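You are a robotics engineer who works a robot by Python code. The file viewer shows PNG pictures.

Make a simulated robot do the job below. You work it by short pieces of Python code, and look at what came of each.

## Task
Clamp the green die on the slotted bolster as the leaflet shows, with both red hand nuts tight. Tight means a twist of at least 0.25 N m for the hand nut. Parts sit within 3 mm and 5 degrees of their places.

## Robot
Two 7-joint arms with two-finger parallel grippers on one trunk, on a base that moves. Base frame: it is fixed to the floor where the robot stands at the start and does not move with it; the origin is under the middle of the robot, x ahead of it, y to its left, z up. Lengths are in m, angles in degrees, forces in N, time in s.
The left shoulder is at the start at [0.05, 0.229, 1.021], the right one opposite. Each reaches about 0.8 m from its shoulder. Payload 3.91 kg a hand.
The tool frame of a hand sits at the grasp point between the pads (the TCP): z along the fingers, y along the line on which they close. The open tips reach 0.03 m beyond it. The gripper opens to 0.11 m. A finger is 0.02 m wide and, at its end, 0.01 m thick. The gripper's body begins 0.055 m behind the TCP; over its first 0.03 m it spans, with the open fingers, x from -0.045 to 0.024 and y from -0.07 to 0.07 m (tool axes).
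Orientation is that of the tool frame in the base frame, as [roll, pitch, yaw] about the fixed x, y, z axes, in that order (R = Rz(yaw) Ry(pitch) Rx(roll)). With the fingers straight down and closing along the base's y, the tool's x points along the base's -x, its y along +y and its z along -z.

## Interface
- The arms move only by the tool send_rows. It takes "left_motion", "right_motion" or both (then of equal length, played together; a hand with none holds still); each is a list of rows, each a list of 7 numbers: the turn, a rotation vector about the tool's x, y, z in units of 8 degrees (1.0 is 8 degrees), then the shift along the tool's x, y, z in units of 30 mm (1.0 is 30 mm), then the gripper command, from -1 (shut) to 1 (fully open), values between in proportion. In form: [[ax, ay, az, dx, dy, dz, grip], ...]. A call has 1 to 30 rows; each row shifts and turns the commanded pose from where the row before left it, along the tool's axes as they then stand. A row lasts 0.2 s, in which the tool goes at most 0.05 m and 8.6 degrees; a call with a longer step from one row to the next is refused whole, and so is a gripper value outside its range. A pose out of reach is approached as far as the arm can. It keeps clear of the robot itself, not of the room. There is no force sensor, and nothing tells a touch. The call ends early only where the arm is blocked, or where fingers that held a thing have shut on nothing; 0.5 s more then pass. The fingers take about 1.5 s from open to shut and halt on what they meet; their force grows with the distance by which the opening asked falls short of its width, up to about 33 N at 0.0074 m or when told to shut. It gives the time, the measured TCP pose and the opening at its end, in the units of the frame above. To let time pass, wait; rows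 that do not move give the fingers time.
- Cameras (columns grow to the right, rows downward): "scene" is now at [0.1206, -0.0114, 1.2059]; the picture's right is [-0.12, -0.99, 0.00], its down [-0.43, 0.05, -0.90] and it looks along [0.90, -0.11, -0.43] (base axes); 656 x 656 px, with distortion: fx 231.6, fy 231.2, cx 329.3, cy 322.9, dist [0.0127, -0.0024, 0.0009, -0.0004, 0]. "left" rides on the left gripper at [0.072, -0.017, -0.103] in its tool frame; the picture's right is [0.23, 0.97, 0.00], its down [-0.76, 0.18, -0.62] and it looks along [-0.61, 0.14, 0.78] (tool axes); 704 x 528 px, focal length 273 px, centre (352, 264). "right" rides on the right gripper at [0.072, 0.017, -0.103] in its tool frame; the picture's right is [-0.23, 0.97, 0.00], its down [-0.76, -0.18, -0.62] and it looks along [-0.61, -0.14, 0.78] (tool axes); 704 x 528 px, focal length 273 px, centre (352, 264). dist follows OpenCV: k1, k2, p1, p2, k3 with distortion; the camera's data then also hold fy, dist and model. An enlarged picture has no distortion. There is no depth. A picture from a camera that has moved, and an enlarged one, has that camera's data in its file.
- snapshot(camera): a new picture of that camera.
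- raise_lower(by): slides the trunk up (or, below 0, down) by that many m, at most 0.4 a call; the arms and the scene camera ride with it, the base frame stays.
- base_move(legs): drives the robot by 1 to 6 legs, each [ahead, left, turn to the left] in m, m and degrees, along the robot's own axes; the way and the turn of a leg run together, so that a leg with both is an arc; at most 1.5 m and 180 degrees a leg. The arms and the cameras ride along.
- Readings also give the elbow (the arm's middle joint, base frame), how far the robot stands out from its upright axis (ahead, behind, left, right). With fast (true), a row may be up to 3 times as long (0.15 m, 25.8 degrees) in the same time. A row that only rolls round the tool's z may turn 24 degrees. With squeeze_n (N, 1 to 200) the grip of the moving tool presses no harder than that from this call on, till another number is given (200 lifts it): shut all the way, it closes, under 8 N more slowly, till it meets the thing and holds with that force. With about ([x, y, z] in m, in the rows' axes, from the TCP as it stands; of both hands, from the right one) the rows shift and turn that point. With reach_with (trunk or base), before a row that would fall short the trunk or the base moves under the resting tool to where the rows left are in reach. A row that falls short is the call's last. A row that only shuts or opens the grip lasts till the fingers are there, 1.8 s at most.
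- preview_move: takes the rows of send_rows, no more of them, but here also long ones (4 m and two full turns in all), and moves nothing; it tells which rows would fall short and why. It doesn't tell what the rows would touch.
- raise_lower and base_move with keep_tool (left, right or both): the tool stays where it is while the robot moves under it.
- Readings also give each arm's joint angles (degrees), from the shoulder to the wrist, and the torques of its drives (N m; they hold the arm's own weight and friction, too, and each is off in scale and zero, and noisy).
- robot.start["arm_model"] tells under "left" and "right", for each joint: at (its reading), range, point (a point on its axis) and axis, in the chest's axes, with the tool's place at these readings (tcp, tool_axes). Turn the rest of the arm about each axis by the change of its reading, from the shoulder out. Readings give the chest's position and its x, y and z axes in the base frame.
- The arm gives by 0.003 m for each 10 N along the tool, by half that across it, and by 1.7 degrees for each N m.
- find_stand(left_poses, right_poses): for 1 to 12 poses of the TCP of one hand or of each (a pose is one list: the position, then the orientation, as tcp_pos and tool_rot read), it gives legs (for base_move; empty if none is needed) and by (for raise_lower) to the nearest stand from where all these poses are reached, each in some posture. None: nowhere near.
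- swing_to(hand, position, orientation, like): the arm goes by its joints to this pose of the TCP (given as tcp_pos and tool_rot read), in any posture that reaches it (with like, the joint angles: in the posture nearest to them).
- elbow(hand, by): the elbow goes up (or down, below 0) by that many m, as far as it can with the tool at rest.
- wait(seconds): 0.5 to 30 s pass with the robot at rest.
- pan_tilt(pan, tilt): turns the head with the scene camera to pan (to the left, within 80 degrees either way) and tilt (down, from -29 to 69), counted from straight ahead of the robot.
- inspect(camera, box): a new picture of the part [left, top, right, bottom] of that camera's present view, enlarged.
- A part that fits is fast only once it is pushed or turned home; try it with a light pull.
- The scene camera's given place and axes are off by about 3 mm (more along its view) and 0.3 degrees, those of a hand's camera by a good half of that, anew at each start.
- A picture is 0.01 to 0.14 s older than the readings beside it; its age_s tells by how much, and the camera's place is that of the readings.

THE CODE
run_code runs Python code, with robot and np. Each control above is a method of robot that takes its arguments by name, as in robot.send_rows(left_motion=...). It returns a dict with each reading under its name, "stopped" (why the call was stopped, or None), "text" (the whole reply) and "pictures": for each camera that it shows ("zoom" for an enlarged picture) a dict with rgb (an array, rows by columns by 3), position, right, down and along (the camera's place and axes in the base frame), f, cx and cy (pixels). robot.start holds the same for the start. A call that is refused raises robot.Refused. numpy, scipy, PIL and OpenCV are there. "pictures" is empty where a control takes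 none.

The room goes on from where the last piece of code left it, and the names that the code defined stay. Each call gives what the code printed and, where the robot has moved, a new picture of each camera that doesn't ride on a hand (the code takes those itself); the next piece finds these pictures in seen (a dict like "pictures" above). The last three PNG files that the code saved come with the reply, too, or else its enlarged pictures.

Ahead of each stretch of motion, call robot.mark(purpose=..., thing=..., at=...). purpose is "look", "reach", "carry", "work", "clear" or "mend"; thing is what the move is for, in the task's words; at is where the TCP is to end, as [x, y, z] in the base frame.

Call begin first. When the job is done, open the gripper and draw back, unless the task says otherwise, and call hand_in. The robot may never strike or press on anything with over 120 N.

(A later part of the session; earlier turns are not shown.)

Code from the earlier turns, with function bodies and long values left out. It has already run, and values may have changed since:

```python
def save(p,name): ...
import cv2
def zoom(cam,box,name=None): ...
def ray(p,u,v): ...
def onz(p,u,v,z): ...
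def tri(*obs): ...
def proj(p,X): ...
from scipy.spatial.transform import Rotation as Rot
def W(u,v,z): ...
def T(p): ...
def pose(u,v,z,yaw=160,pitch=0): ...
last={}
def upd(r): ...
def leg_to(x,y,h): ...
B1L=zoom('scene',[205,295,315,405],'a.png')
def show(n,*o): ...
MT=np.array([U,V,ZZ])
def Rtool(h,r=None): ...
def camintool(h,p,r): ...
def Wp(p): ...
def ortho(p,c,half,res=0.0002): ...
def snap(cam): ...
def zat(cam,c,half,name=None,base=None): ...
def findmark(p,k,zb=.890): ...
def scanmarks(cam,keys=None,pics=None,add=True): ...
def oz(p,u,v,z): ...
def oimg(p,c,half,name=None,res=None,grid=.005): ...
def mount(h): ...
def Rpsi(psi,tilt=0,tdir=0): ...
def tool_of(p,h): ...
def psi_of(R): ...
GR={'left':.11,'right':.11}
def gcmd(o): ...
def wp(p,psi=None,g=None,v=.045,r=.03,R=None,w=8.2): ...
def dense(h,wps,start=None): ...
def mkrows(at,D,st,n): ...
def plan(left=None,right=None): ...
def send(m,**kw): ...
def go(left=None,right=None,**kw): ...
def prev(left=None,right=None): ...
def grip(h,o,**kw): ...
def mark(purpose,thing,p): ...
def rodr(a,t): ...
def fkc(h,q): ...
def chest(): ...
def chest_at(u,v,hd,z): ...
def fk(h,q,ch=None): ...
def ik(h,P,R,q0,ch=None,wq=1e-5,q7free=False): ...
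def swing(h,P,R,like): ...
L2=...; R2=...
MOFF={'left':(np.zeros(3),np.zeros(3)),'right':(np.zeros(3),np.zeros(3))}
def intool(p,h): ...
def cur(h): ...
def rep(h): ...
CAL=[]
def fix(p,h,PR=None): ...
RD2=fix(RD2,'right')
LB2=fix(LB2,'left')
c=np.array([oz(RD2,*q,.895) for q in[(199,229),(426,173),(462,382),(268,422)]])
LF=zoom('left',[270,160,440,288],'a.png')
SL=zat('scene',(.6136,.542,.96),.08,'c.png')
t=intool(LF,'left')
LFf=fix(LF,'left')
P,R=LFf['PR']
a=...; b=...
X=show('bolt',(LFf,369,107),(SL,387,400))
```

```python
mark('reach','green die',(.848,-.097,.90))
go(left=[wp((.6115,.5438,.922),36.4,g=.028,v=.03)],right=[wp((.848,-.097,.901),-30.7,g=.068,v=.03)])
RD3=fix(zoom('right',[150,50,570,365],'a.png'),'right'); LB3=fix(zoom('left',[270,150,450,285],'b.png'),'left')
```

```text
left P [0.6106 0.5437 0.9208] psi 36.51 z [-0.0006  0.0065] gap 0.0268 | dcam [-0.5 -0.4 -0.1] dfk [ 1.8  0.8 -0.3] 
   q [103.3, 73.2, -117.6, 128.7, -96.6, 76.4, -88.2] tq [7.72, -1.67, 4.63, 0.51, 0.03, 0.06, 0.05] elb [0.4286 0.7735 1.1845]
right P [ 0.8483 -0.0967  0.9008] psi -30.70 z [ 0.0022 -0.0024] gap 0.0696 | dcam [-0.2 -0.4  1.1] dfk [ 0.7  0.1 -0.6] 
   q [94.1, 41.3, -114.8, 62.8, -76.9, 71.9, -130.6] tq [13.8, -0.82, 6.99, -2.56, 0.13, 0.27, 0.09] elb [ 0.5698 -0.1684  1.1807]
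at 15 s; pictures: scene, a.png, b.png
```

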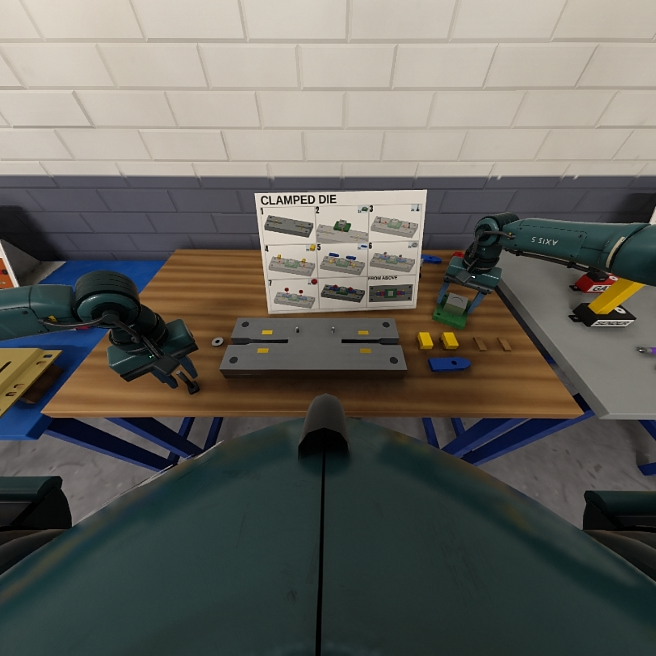

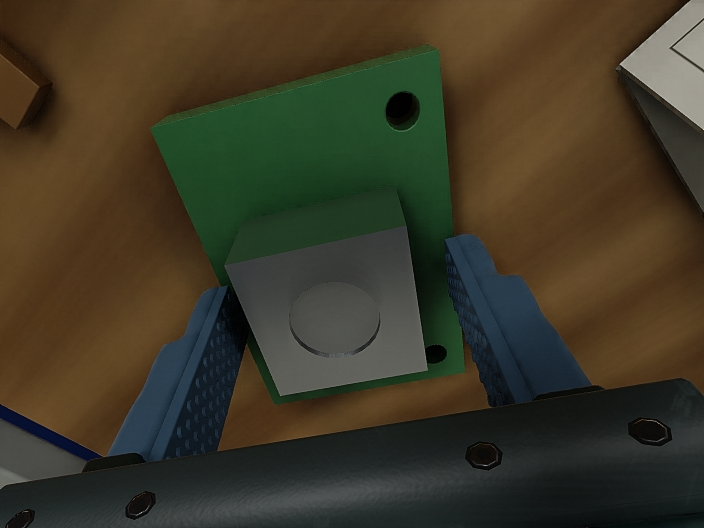

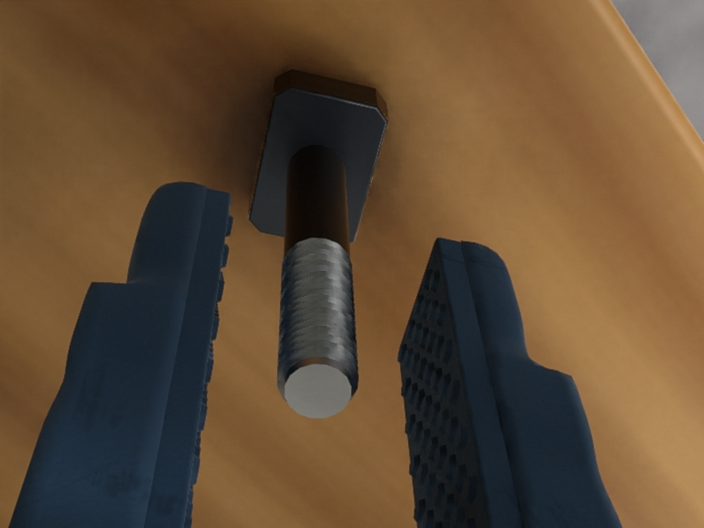

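```python
c=np.array([oz(RD3,*q,.895) for q in[(225,266),(407,226),(427.5,370),(280,397)]]); print(c.mean(0),[np.linalg.norm(c[i]-c[i-1]) for i in range(4)])
P,R=RD3['PR']; print('die in tool',R.T@(c.mean(0)-P))
X=oz(LB3,318,391,.92); P,R=LB3['PR']; b=R.T@(X-P); print(X,'bolt in tool',b, R.T@(oz(LB3,317,170,.859)-P))
t=intool(LB3,'left')
for q in[(230,193),(438,238),(399,353)]: print('L tip',onz(t,*q,.03))
t=intool(RD3,'right')
for q in[(228,286),(445,239)]: print('R tip',onz(t,*q,.03))
if abs(b[1])<.0015:
    send({'left_motion':[[0,0,0,0,0,0,-1]],'right_motion':[[0,0,0,0,0,0,-1]]})
else: grip('right',0)
rep('left');rep('right')
RD4=fix(zoom('right',[150,50,570,365],'a.png'),'right'); LB4=fix(zoom('left',[270,150,450,285],'b.png'),'left')
```

```text
[ 0.8474 -0.097   0.895 ] [np.float64(0.0483475702322557), np.float64(0.04790688947913631), np.float64(0.04774644342485902), np.float64(0.04815984294825399)]
die in tool [ 0.0005 -0.0007  0.0058]
[0.6113 0.5436 0.92  ] bolt in tool [-0.0005 -0.0005  0.0008] [ 0.0002 -0.001   0.0618]
L tip [ 0.0082 -0.0147  0.03  ]
L tip [0.0081 0.0144 0.03  ]
L tip [-0.0114  0.0143  0.03  ]
R tip [ 0.0069 -0.0356  0.03  ]
R tip [0.0072 0.0356 0.03  ]
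left P [0.6106 0.5435 0.9209] psi 36.51 z [-0.0004  0.0067] gap 0.0084 | dcam [-0.5 -0.5 -0.1] dfk [ 1.7  0.9 -0.4] 
   q [103.3, 73.2, -117.6, 128.7, -96.6, 76.4, -88.2] tq [7.48, -1.12, 4.43, 0.31, 0.12, -0.07, 0.02] elb [0.4286 0.7735 1.1845]
right P [ 0.848  -0.0973  0.9012] psi -30.75 z [ 0.002 -0.003] gap 0.0475 | dcam [-0.2 -0.3  1.1] dfk [ 0.8 -0.4 -0.7] 
   q [94.1, 41.4, -114.7, 62.8, -77.0, 72.0, -130.5] tq [13.4, -1.72, 7.35, -1.03, 0.54, 0.06, 0.09] elb [ 0.5698 -0.1684  1.1807]
at 17 s; pictures: scene, a.png, b.png
```

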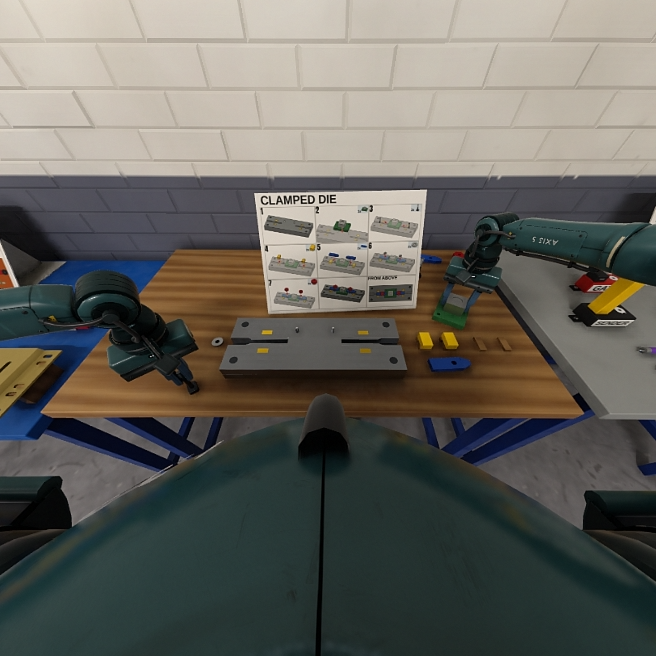

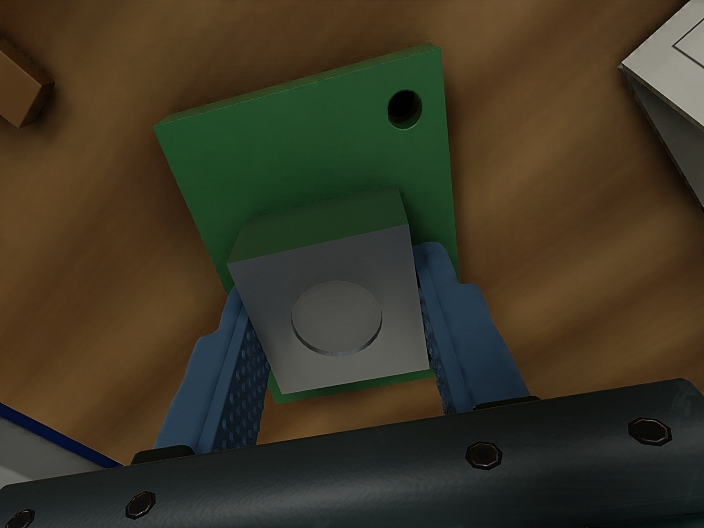

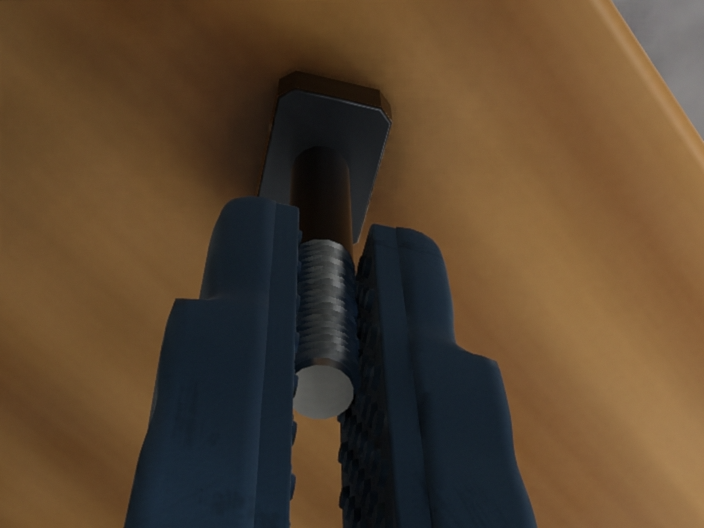

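```python
def tilted(psi,t): 
    return Rot.from_rotvec([t[1],-t[0],0]).as_matrix()@Rpsi(psi)
CMD={'right':(np.array([.8477,-.0973,.9013]),tilted(-30.65,(.0035,-.003))),'left':(np.array([.611,.5445,.9213]),tilted(36.45,(-.0008,.007)))}
print(CMD['left'][1][:,2])
def plan(left=None,right=None):
    ds={h:dense(h,w,CMD[h]) for h,w in(('left',left),('right',right)) if w}
    n=max(int(np.ceil(d[1]))+1 for d in ds.values())
    return {h+'_motion':mkrows(*d,n) for h,d in ds.items()}
def send(m,**kw):
    n=len(next(iter(m.values()))); k=int(np.ceil(n/30)); c=int(np.ceil(n/k))
    for i in range(0,n,c):
        r=upd(robot.send_rows(**{a:b[i:i+c] for a,b in m.items()},**kw))
        for a,b in m.items():
            h=a[:-7]; GR[h]=(b[i:i+c][-1][6]+1)*.055; P,R=CMD[h]
            for row in b[i:i+c]:
                P=P+R@np.array(row[3:6])*.03; R=R@Rot.from_rotvec(np.radians(8*np.array(row[:3],float))).as_matrix()
            CMD[h]=(P,R)
        if r['stopped']:
            print('STOPPED',r['stopped'])
            for a in m: CMD[a[:-7]]=cur(a[:-7])
            break
    return r
def rep(h):
    P,R=cur(h); Pc,Rc=CMD[h]
    print(h,'P',P,'psi %.2f'%psi_of(R),'z',R[:2,2],'gap',last[h+'_finger_gap'],'| meas-cmd mm',np.round((P-Pc)*1e3,1),'deg',np.round(np.degrees(Rot.from_matrix(R@Rc.T).as_rotvec()),2),'\n   q',last[h+'_joint angles'],'tq',last[h+'_joint torques'],'elb',T(last[h+'_elbow']))
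    return P,R
mark('carry','green die',(.713,.2843,.941))
go(right=[wp((.845,-.097,.985),-30.7),wp((.745,0.0,.995),-48,r=.06),wp((.713,.2843,.99),-90,r=.015),wp((.713,.2843,.975),v=.02)])
RD5=fix(zoom('right',[150,20,570,335],'a.png'),'right'); R5=fix(snap('right'),'right'); save(R5,'b.png')
S5=zat('scene',(.713,.2843,.92),.08,'c.png')
```

```text
[-0.0008  0.007  -1.    ]
STOPPED stopped in row 5 (right hand): the held thing left the tool; the commanded pose is now the measured one
right P [ 0.7872 -0.0387  0.9899] psi -41.13 z [-0.0007 -0.0015] gap 0.0002 | meas-cmd mm [0. 0. 0.] deg [0. 0. 0.] 
   q [107.8, 48.2, -114.6, 88.2, -77.7, 79.7, -102.5] tq [11.43, -2.78, 7.94, -2.29, 0.17, 0.24, 0.02] elb [ 0.5361 -0.2003  1.2318]
at 18 s; pictures: scene, a.png, b.png, c.png
```

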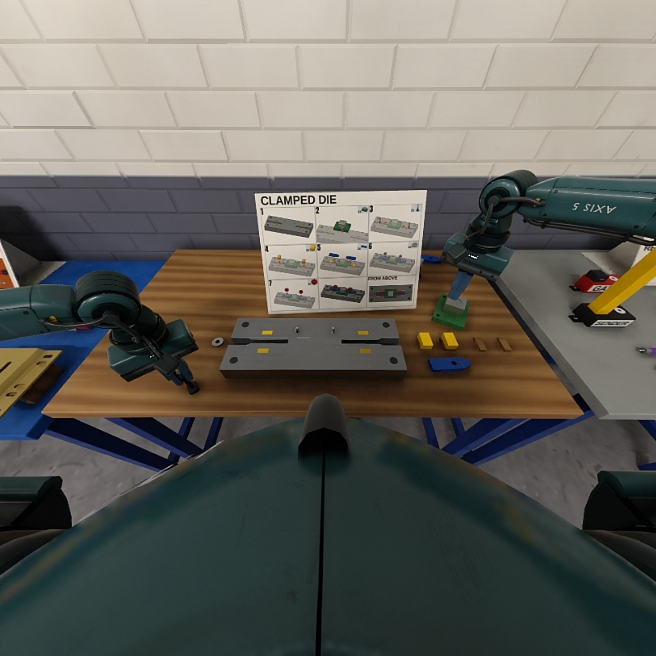

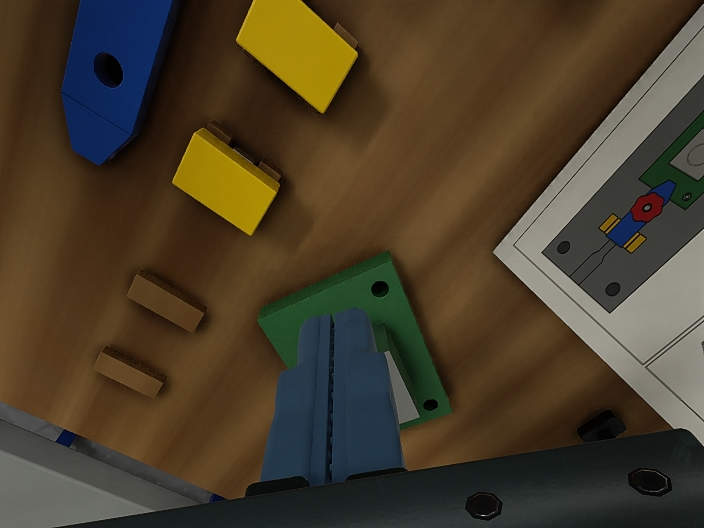

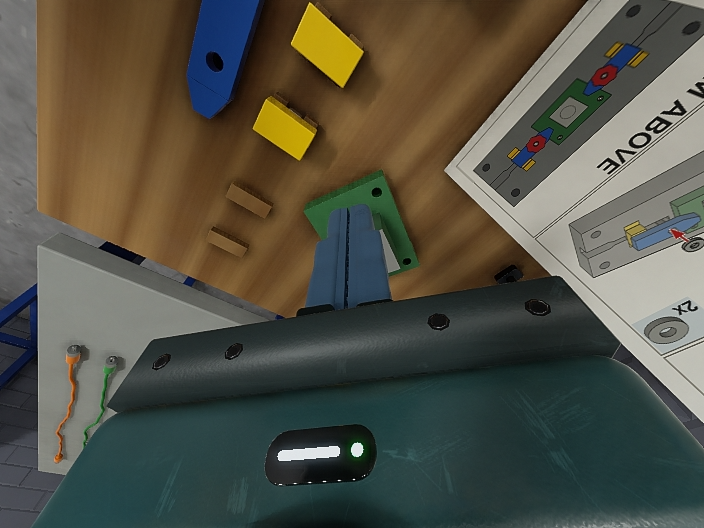

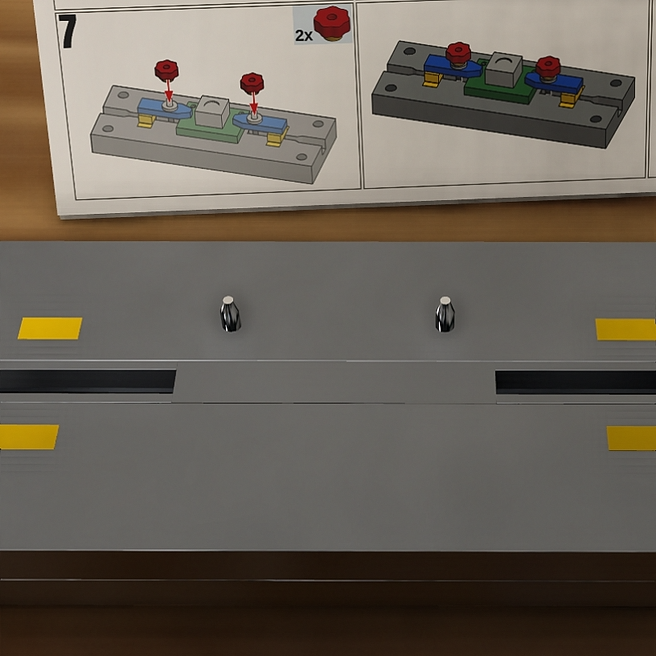

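```python
SR2=zat('scene',(.85,-.095,.92),.07,'a.png')
print(oz(RD5,380,289,.865),oz(RD5,430.5,405,.865))
RT=zoom('right',[300,190,400,265],'b.png')
```

```text
[ 0.8207 -0.0476  0.865 ] [ 0.8956 -0.0893  0.865 ]
at 18 s; pictures: a.png, b.png
```

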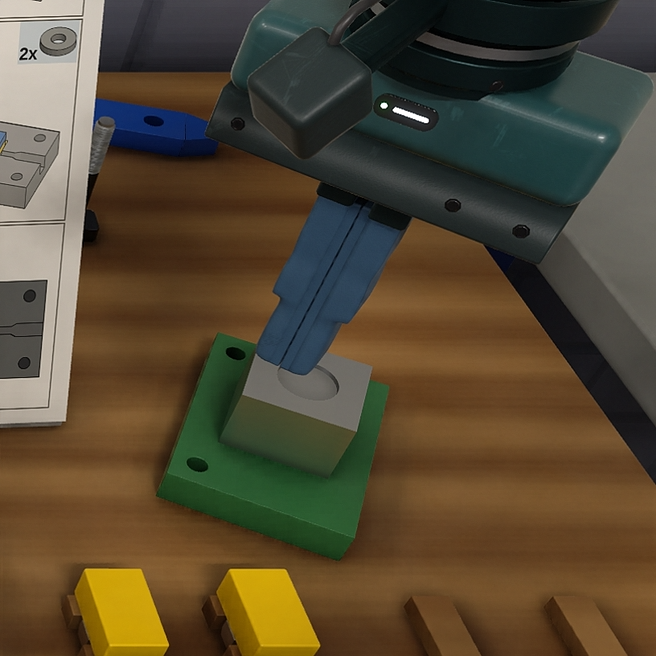

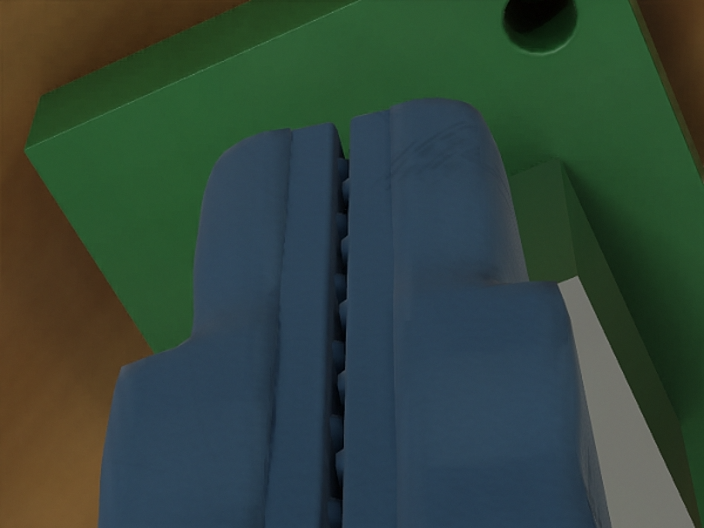

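```python
mark('mend','green die',(.844,-.0938,.898))
GR['right']=.07
go(right=[wp((.844,-.0938,.955),-29.1,v=.02,r=.02),wp((.844,-.0938,.898),v=.025)])
RD3=fix(zoom('right',[150,50,570,365],'a.png'),'right')
```

```text
right P [ 0.843  -0.0939  0.8978] psi -29.44 z [-0.0021  0.0012] gap 0.0699 | meas-cmd mm [-1.  -0.1 -0.2] deg [ 0.07  0.12 -0.34] 
   q [93.1, 42.2, -113.2, 64.3, -78.2, 72.2, -130.8] tq [13.81, 0.07, 6.74, -1.7, 0.03, 0.13, 0.08] elb [ 0.5652 -0.1739  1.1742]
at 20 s; pictures: scene, a.png
```

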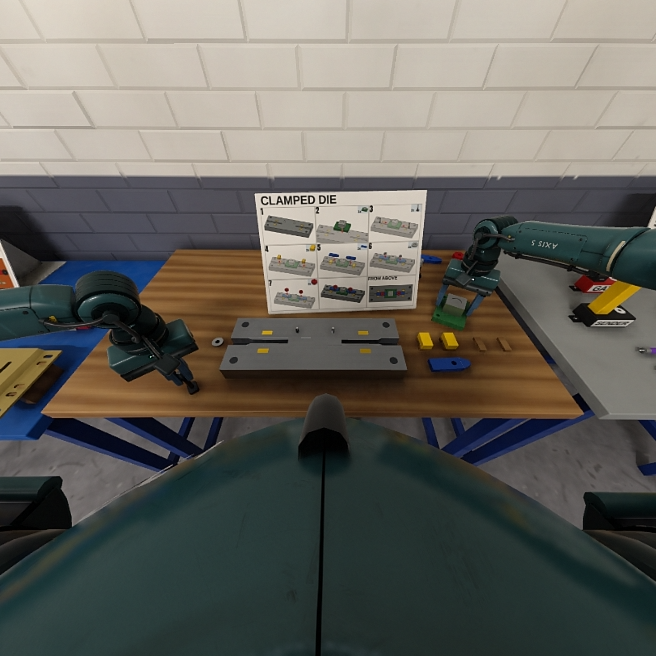

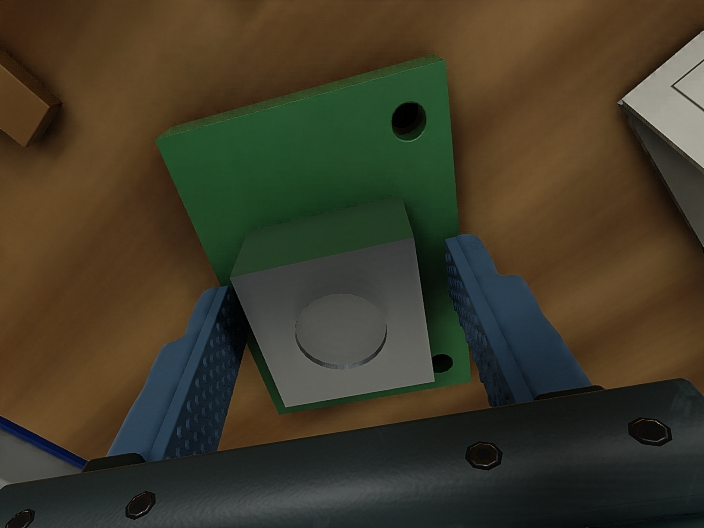

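```python
grip('right',0,squeeze_n=200); rep('right')
RD4=fix(zoom('right',[150,50,570,365],'a.png'),'right')
mark('carry','green die',(.713,.2843,.938))
go(right=[wp((.844,-.0938,.910),v=.003)])
RD5=fix(zoom('right',[150,50,570,365],'b.png'),'right')
SR2=zat('scene',(.85,-.095,.9),.07,'c.png')
```

```text
right gap 0.0479
right P [ 0.8425 -0.093   0.8984] psi -29.06 z [-0.0031  0.0022] gap 0.0479 | meas-cmd mm [-1.5  0.8  0.4] deg [0.12 0.18 0.04] 
   q [93.1, 42.2, -113.1, 64.4, -78.2, 72.3, -131.1] tq [13.42, 1.23, 6.18, -3.19, -0.34, 0.34, 0.05] elb [ 0.5652 -0.1739  1.1742]
right P [ 0.8442 -0.0949  0.9104] psi -29.04 z [-0.0044  0.0024] gap 0.0479 | meas-cmd mm [ 0.2 -1.1  0.4] deg [0.14 0.25 0.06] 
   q [94.3, 42.6, -112.7, 64.7, -78.2, 73.8, -131.1] tq [20.54, -1.04, 11.74, -3.42, 0.07, 0.12, 0.07] elb [ 0.5701 -0.1736  1.1818]
at 23 s; pictures: scene, a.png, b.png, c.png
```

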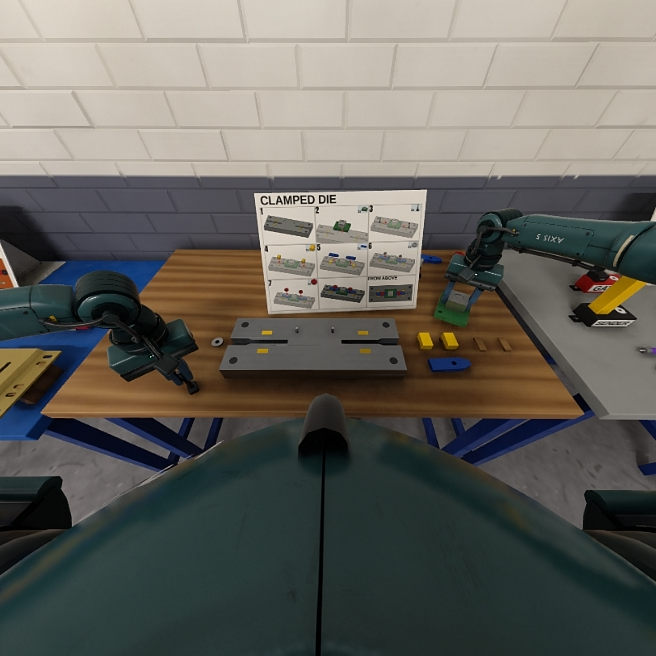

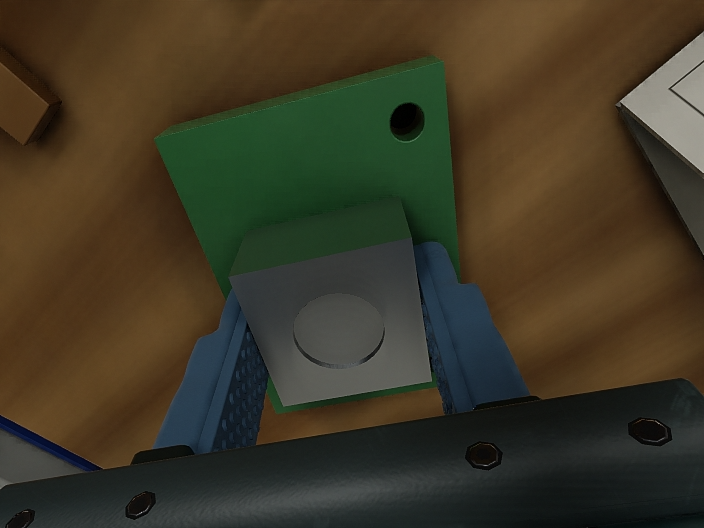

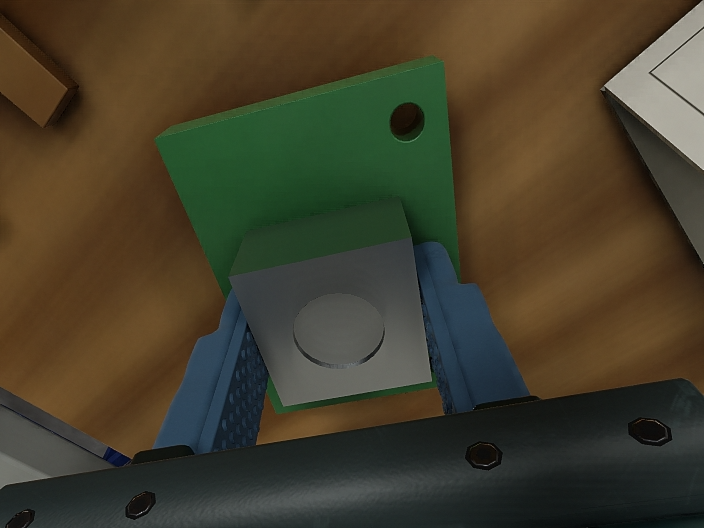

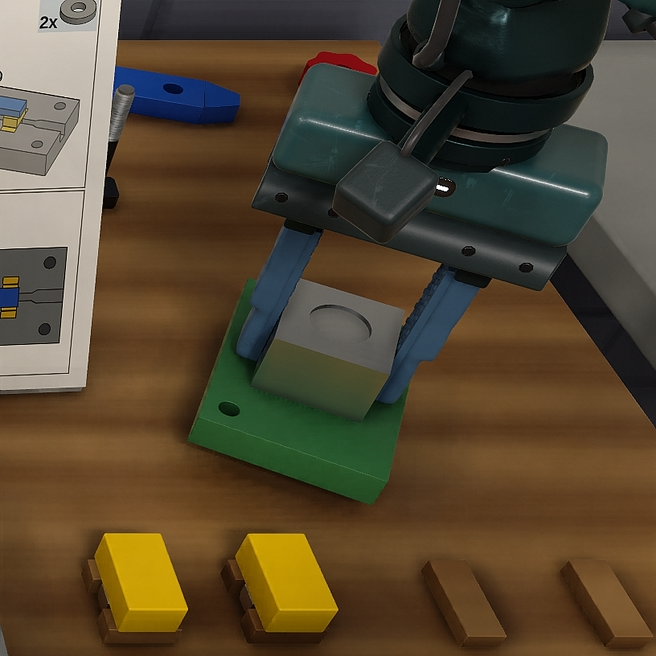

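```python
def mkrows(at,D,st,n,ramp=1):
    i=np.arange(n); w=np.minimum(1,np.minimum(i+1,n-i)/(ramp+1)) if n>=3 else np.ones(n)
    ts=np.cumsum(w)/w.sum()*D; P,R=st; rows=[]
    for t in ts:
        p,R1,g=at(min(t,D)); rows.append([*map(float,np.degrees(Rot.from_matrix(R.T@R1).as_rotvec())/8),*map(float,R.T@(p-P)/.03),gcmd(g)]); P,R=p,R1
    return rows
def plan(left=None,right=None,ramp=1):
    ds={h:dense(h,w,CMD[h]) for h,w in(('left',left),('right',right)) if w}
    n=max(int(np.ceil(d[1]))+ramp for d in ds.values())
    return {h+'_motion':mkrows(*d,n,ramp) for h,d in ds.items()}
def go(left=None,right=None,ramp=1,**kw):
    r=send(plan(left,right,ramp),**kw)
    for h,w in(('left',left),('right',right)):
        if w: rep(h)
    return r
def shift(a,b,box):
    x0,y0,x1,y1=box; t=a['rgb'][y0:y1,x0:x1]; m=cv2.matchTemplate(b['rgb'],t,cv2.TM_CCOEFF_NORMED); _,s,_,l=cv2.minMaxLoc(m); return l[0]-x0,l[1]-y0,s
go(right=[wp((.835,-.088,.97),v=.009)],ramp=4)
RD6=fix(zoom('right',[150,50,570,365],'a.png'),'right'); s=shift(RD5,RD6,(250,110,430,380)); print(s)
if abs(s[0])+abs(s[1])<=2:
    go(right=[wp((.74,0.03,.972),-50,r=.1,v=.018),wp((.7125,.2843,.972),-90,v=.018)],ramp=6)
    RD7=fix(zoom('right',[150,50,570,365],'a.png'),'right'); R5=fix(snap('right'),'right'); save(R5,'b.png')
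    S5=zat('scene',(.713,.2843,.92),.08,'c.png')
```

```text
right P [ 0.8357 -0.0883  0.9696] psi -29.03 z [-0.0048  0.0029] gap 0.0479 | meas-cmd mm [ 0.7 -0.3 -0.4] deg [0.17 0.28 0.07] 
   q [102.1, 44.7, -113.2, 70.3, -76.6, 79.5, -128.3] tq [20.85, -1.71, 12.41, -3.42, 0.13, 0.27, 0.1] elb [ 0.5534 -0.1851  1.2122]
(0, 0, 0.9530856013298035)
right P [0.7128 0.2843 0.9726] psi -89.66 z [-0.003  -0.0045] gap 0.0479 | meas-cmd mm [ 0.3 -0.   0.6] deg [-0.26  0.17  0.34] 
   q [105.0, 5.7, -110.0, 87.3, -73.4, 73.2, -13.8] tq [18.38, 2.23, 12.66, -5.07, 0.15, 0.13, 0.04] elb [0.6242 0.01   1.2455]
at 33 s; pictures: scene, a.png, b.png, c.png
```

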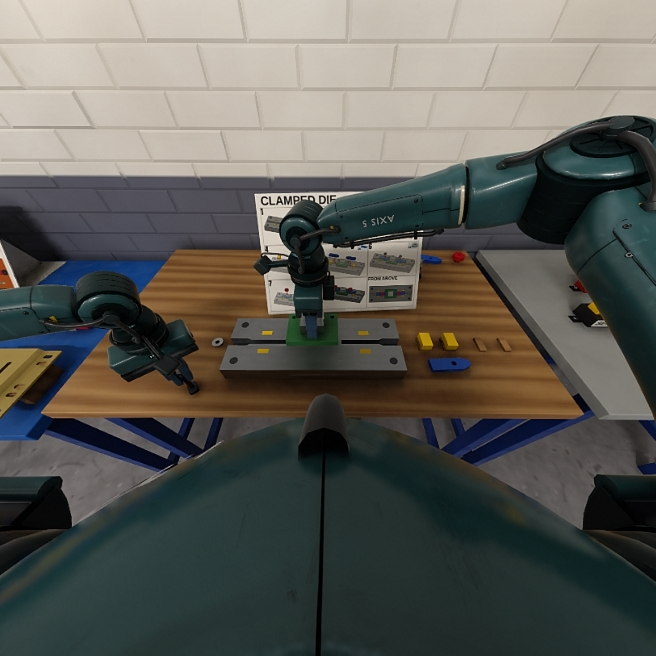

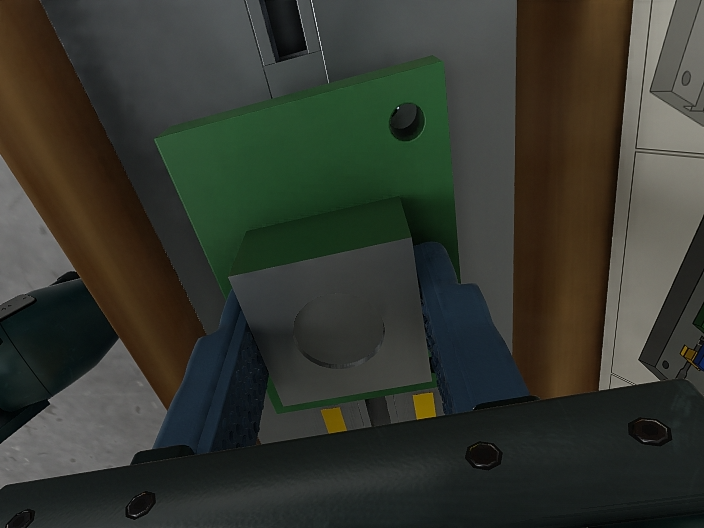

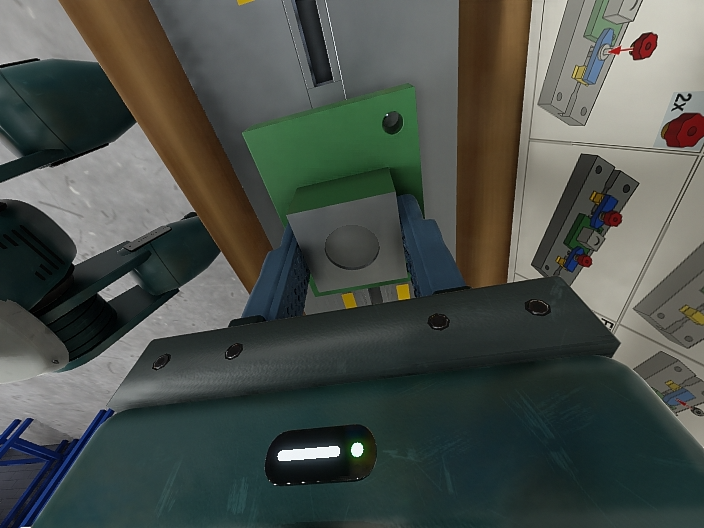

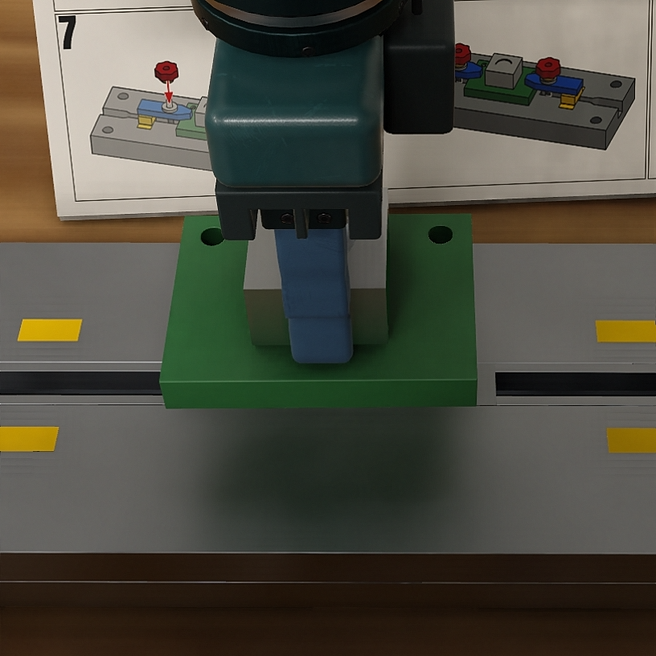

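```python
zd=.9726-(.8984-.865)
print('scene holes',oz(S5,212,236,zd),oz(S5,440.5,235,zd),'front',oz(S5,159.5,381,zd),oz(S5,477,380,zd))
m=scanmarks('scene',['yFL','yBL','yFR','yBR']); print(np.mean([v[0] for v in m.values()],0))
print('hand hole',oz(RD7,407,121.5,zd),'corners',oz(RD7,155,139,zd),oz(RD7,445,63,zd))
RZ=fix(zoom('right',[260,20,440,155],'a.png'),'right')
show('hole',(S5,212,236),(RD7,407,121.5))
```

```text
scene holes [0.7446 0.33   0.9392] [0.7452 0.2436 0.9392] front [0.6759 0.3411 0.9392] [0.6764 0.2315 0.9392]
scene yFL [0.6862 0.4002 0.89  ] 268
scene yBL [0.7392 0.4003 0.89  ] 268
scene yFR [0.6858 0.1687 0.89  ] 265
scene yBR [0.7388 0.1687 0.89  ] 266
[0.7125 0.2845 0.89  ]
hand hole [0.7414 0.3261 0.9392] corners [0.6731 0.337  0.9392] [0.7524 0.3372 0.9392]
hole [0.7405 0.3281 0.9442] [1. 1.]
at 33 s; pictures: a.png
```

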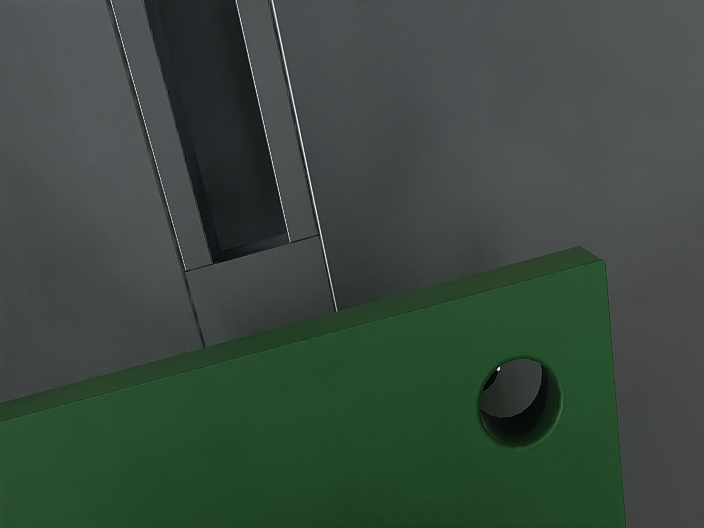

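```python
for q in[(213,263),(290,242),(185,271),(318,236),(145,0),(237,0)]: print(oz(RZ,*q,.89))
print(oz(RZ,520,402,zd),oz(RZ,606,262,zd),oz(RZ,580,246,zd-.015))
for q in[(333,420),(424,406),(321,410),(340,407),(413,395),(434,392)]: print(oz(RD7,*q,.89))
print('edges',oz(RD7,517,5,.89),oz(RD7,513,330,.89),oz(RD7,42,5,.89),oz(RD7,203,333,.89))
print(S5['position'],S5['along'],SR2['position'],SR2['along'],B1L['position'],B1L['along'])
print('scene fingertip',oz(S5,323,362,.9726-.03), 'block', oz(S5,243,289,zd+.03),oz(S5,387,289,zd+.03))
print('base',oz(R5,135,122,.1),oz(R5,218,250,.1),oz(R5,75,255,.4),oz(R5,66,355,.7))
```

```text
[0.7042 0.343  0.89  ]
[0.7159 0.343  0.89  ]
[0.6999 0.343  0.89  ]
[0.72   0.3428 0.89  ]
[0.7043 0.3724 0.89  ]
[0.716  0.3698 0.89  ]
[0.7415 0.3259 0.9392] [0.7522 0.3375 0.9392] [0.7518 0.3376 0.9242]
[0.6832 0.1674 0.89  ]
[0.7362 0.1672 0.89  ]
[0.6784 0.1769 0.89  ]
[0.6896 0.1768 0.89  ]
[0.7312 0.1771 0.89  ]
[0.7428 0.1769 0.89  ]
edges [0.7843 0.3408 0.89  ] [0.7848 0.2103 0.89  ] [0.6358 0.3744 0.89  ] [0.6342 0.2422 0.89  ]
[0.446  0.1036 1.3224] [ 0.6275 -0.2276 -0.7447] [0.4462 0.1025 1.3216] [ 0.6273 -0.2267 -0.745 ] [0.4464 0.1046 1.3218] [ 0.6268 -0.2283 -0.745 ]
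scene fingertip [0.6816 0.2847 0.9426] block [0.6918 0.3108 0.9692] [0.6919 0.2623 0.9692]
base [-0.0011  0.3212  0.1   ] [-0.005  -0.2021  0.1   ] [-0.2228  0.0498  0.4   ] [-0.0768 -0.0625  0.7   ]
at 33 s; pictures: none, as the robot has not moved
```

```python
go(right=[wp((.7095,.2823,.956),-90.35,v=.004)],ramp=2)
RZ=fix(zoom('right',[260,20,440,155],'a.png'),'right'); S5=zat('scene',(.713,.2843,.92),.08,'b.png')
```

```text
right P [0.7098 0.2833 0.9565] psi -90.12 z [-0.0035 -0.0043] gap 0.0479 | meas-cmd mm [0.3 1.  0.5] deg [-0.24  0.2   0.23] 
   q [103.7, 5.7, -111.1, 88.1, -74.8, 71.6, -12.6] tq [17.59, 1.98, 12.69, -4.6, 0.05, 0.15, 0.02] elb [0.6297 0.0076 1.2382]
at 35 s; pictures: scene, a.png, b.png
```

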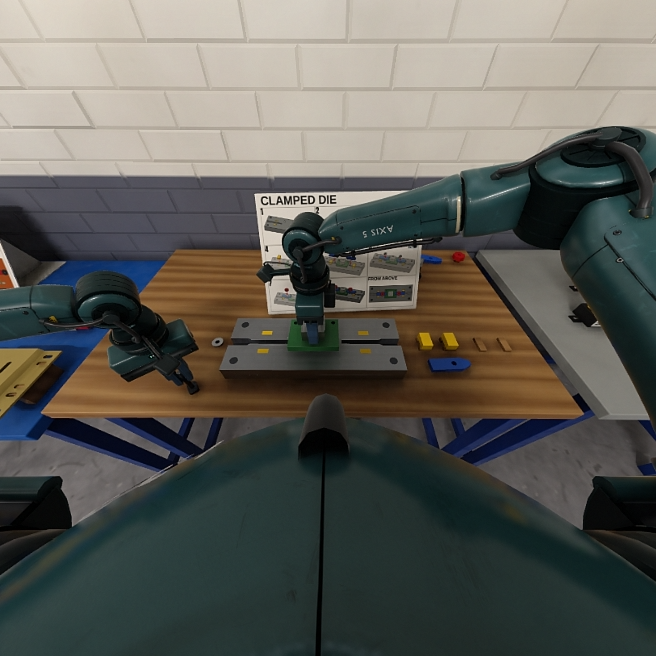

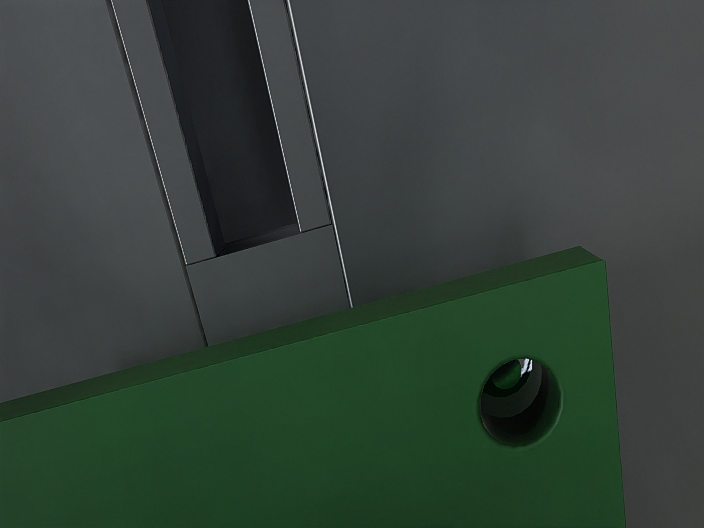

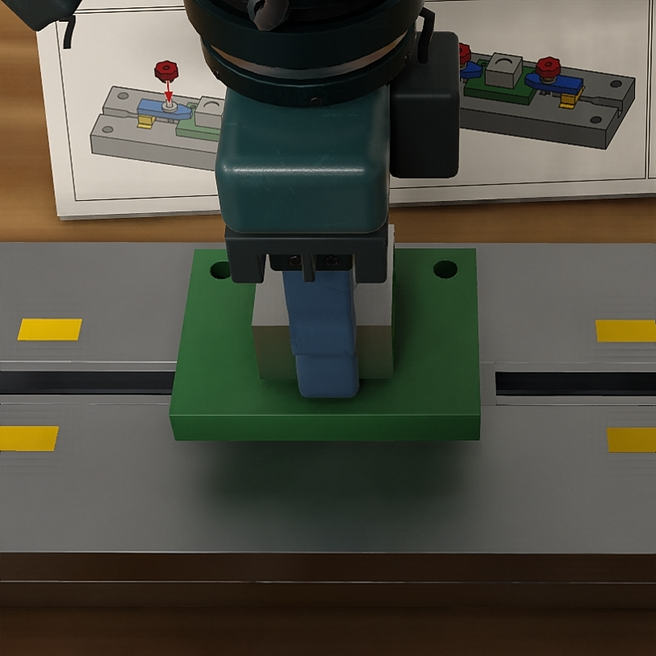

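```python
zd=.9565-.0334
print(oz(S5,221.5,270,zd),oz(S5,445,269,zd),oz(RZ,520,402,zd),oz(RZ,216,256,.89),oz(RZ,301,232,.89))
go(right=[wp((.7095,.2821,.9375),v=.0025)],ramp=1)
RZ=fix(zoom('right',[260,20,440,155],'a.png'),'right'); S5=zat('scene',(.713,.2843,.92),.08,'b.png')
```

```text
[0.7417 0.3278 0.9231] [0.7423 0.2418 0.9231] [0.7387 0.3247 0.9231] [0.7045 0.3439 0.89  ] [0.7162 0.3439 0.89  ]
right P [0.7099 0.2825 0.9392] psi -90.09 z [-0.0018 -0.002 ] gap 0.0479 | meas-cmd mm [0.4 0.4 1.7] deg [-0.11  0.11  0.26] 
   q [101.9, 5.4, -112.3, 87.9, -76.5, 69.9, -12.2] tq [16.92, 2.39, 12.11, -4.25, 0.09, 0.22, 0.08] elb [0.628  0.0096 1.2278]
at 37 s; pictures: scene, a.png, b.png
```

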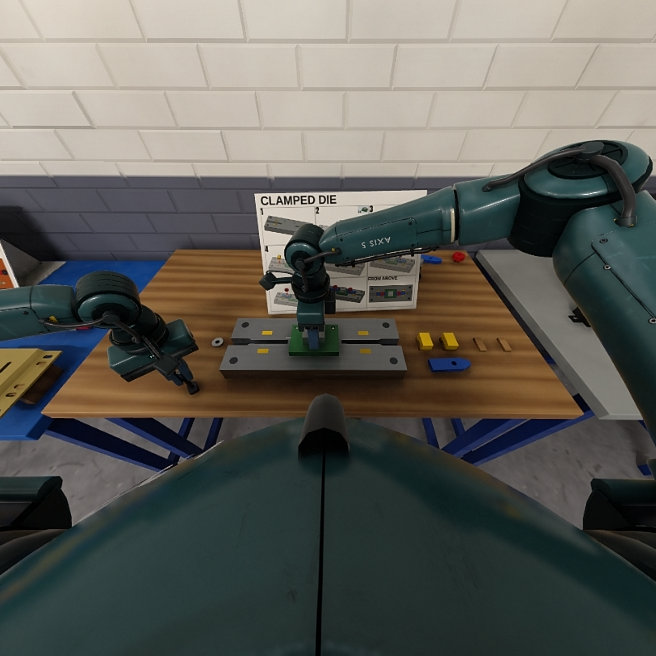

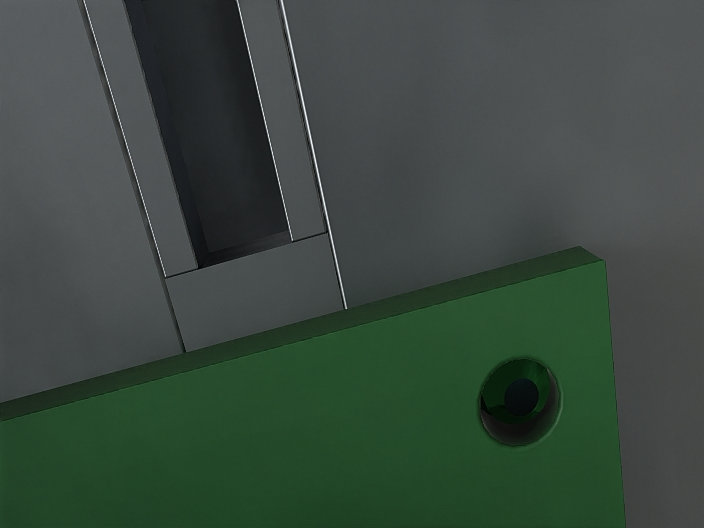

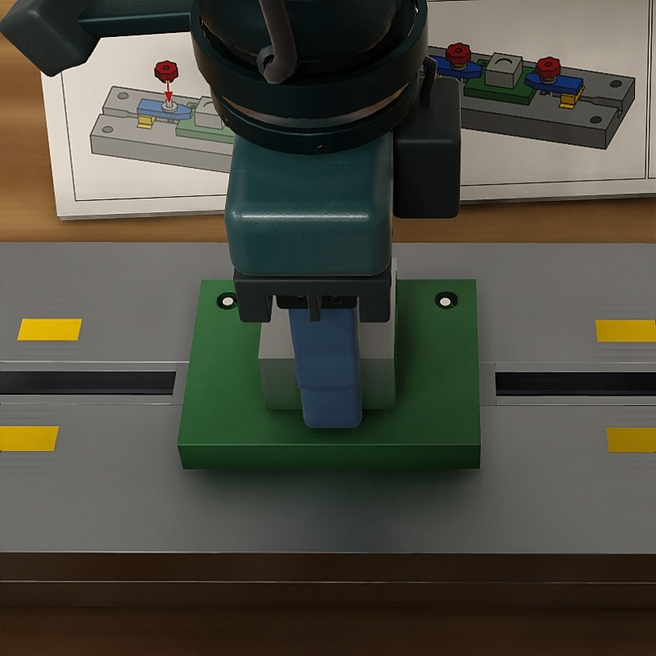

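```python
go(right=[wp((.7097,.2821,.9355),v=.002)])
mark('clear','green die',(.70,.05,1.05))
grip('right',.07)
go(right=[wp((.7097,.2821,1.0)),wp((.71,.06,1.06),-40,g=.04)])
R6=fix(snap('right'),'right')
mark('carry','left T-bolt',(.712,.462,.943))
go(left=[wp((.611,.5445,.985),v=.03),wp((.7115,.462,.985),90,r=.01,v=.03),wp((.7115,.462,.972),v=.015)],ramp=2)
L6=fix(snap('left'),'left'); save(L6,'a.png'); LB5=fix(zoom('left',[270,100,450,235],'b.png'),'left'); S6=zat('scene',(.713,.40,.90),.11,'c.png')
```

```text
right P [0.7101 0.2828 0.9388] psi -90.14 z [0.001  0.0029] gap 0.0479 | meas-cmd mm [0.4 0.7 3.3] deg [ 0.17 -0.06  0.21] 
   q [101.9, 5.6, -112.3, 88.0, -76.7, 69.6, -12.1] tq [15.7, 1.81, 11.06, -2.98, 0.24, 0.18, 0.01] elb [0.6301 0.0113 1.225 ]
right gap 0.0699
right P [0.7091 0.0593 1.0604] psi -40.05 z [ 0.0031 -0.0049] gap 0.0388 | meas-cmd mm [-0.9 -0.7  0.4] deg [-0.28 -0.18 -0.05] 
   q [114.1, 45.6, -105.7, 107.4, -73.9, 87.0, -80.9] tq [10.71, -2.28, 7.77, -2.95, 0.15, 0.2, 0.11] elb [ 0.5373 -0.1869  1.2597]
left P [0.7123 0.4627 0.9712] psi 90.10 z [-0.0042 -0.0008] gap 0.0084 | meas-cmd mm [ 0.8  0.7 -0.8] deg [-0.04  0.24  0.1 ] 
   q [104.5, 48.7, -109.9, 108.5, -83.4, 78.7, -32.6] tq [11.87, -0.75, 5.48, -0.86, 0.0, -0.13, -0.05] elb [0.5373 0.6998 1.2208]
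at 44 s; pictures: scene, a.png, b.png, c.png
```

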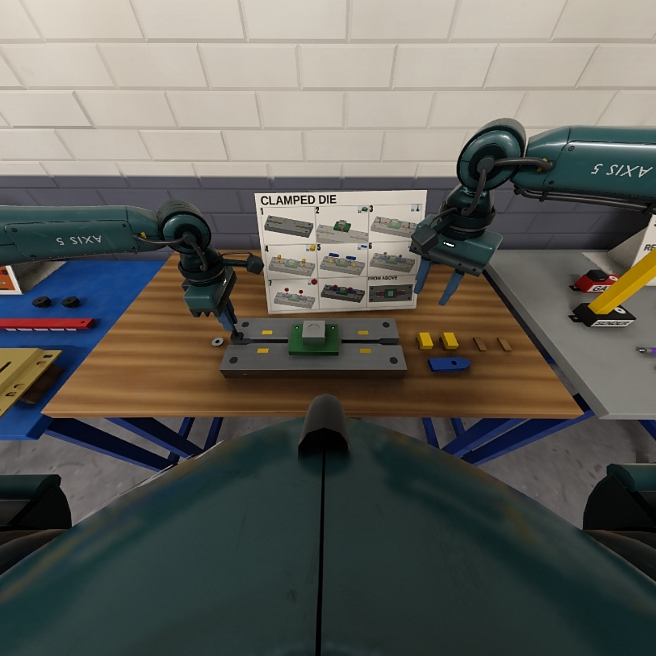

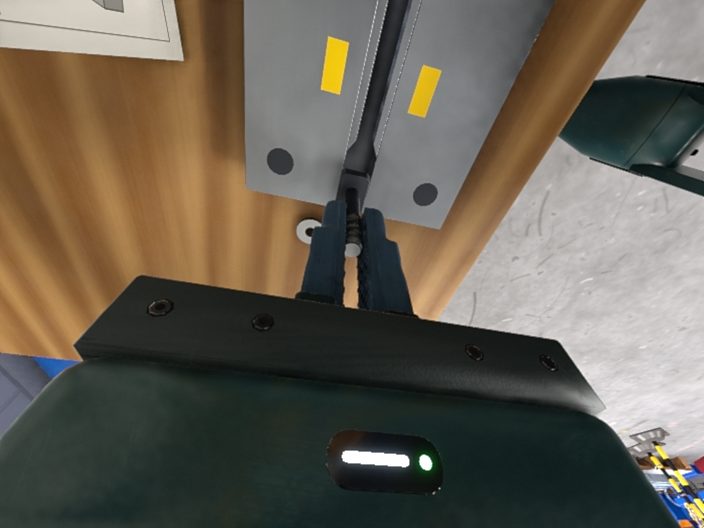

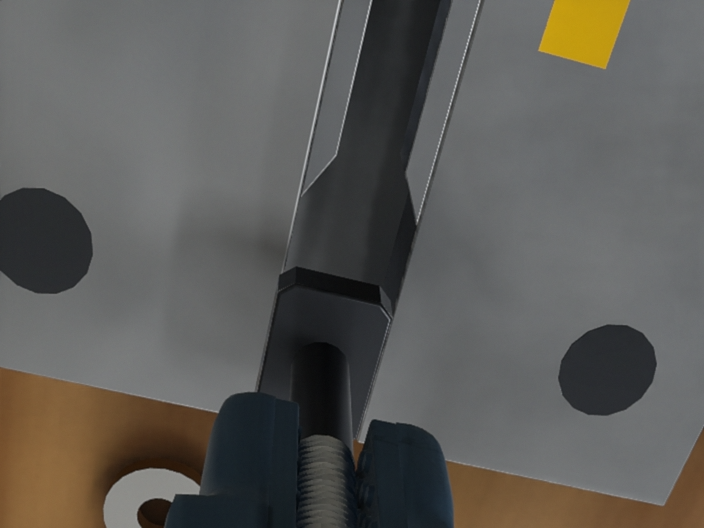

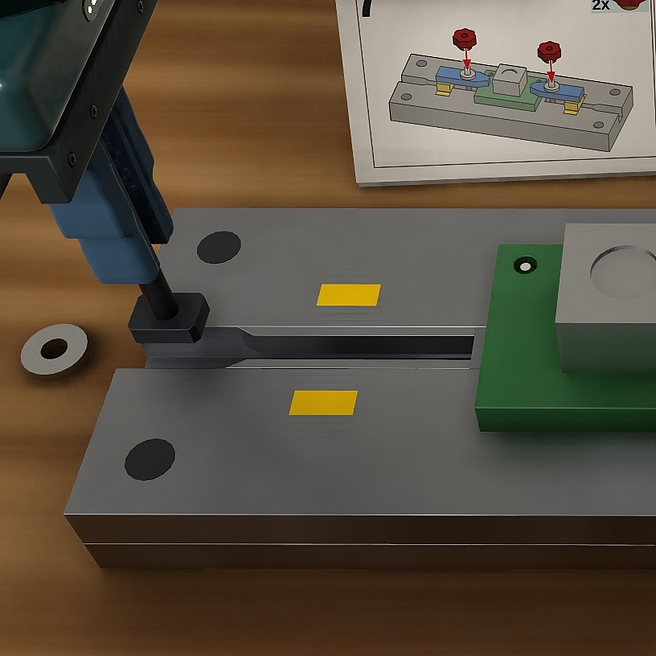

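```python
zh=.9712-.0619
for q in[(302,196),(417,225),(336,155),(405,174),(371,0),(450,0)]: print('slot',oz(LB5,*q,.89))
for q in[(279,295),(391,319),(260,390),(359,436)]: print('head',oz(LB5,*q,zh))
print('head bottom',oz(LB5,296,267,zh-.009),oz(LB5,380,286,zh-.009))
for k in['dFL','dBL','yFL','yBL']: print(k,findmark(L6,k))
print('scene head',oz(S6,131,328,zh),oz(S6,193,328,zh),oz(S6,131,342,zh-.009),oz(S6,196,342,zh-.009),'slot',oz(S6,118,369,.89),oz(S6,236,327,.89))
show('pod',(L6,596,80),(R5,98,61)); show('pod',(L6,559,137),(R5,135,122))
save(R6,'a.png')
```

```text
slot [0.7202 0.4425 0.89  ]
slot [0.7003 0.4427 0.89  ]
slot [0.7162 0.435  0.89  ]
slot [0.7045 0.4353 0.89  ]
slot [0.7162 0.4127 0.89  ]
slot [0.7047 0.41   0.89  ]
head [0.7215 0.4524 0.9093]
head [0.7033 0.4522 0.9093]
head [0.7213 0.4689 0.9093]
head [0.7031 0.4734 0.9093]
head bottom [0.7193 0.4506 0.9003] [0.7051 0.4506 0.9003]
dFL (array([0.6593, 0.4597, 0.89  ]), np.float64(238.70000000000002))
dBL (array([0.7622, 0.4597, 0.89  ]), np.float64(239.46))
yFL (array([0.6844, 0.4012, 0.89  ]), np.float64(254.03))
yBL (array([0.7369, 0.4012, 0.89  ]), np.float64(256.41))
scene head [0.7069 0.4729 0.9093] [0.7069 0.4494 0.9093] [0.7072 0.4759 0.9003] [0.7072 0.4509 0.9003] slot [0.7019 0.4827 0.89  ] [0.7226 0.4419 0.89  ]
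pod [0.6155 0.3766 0.9213] [0.2 0.2]
pod [0.9616 0.3681 1.3837] [0.5 0.5]
at 44 s; pictures: a.png
```

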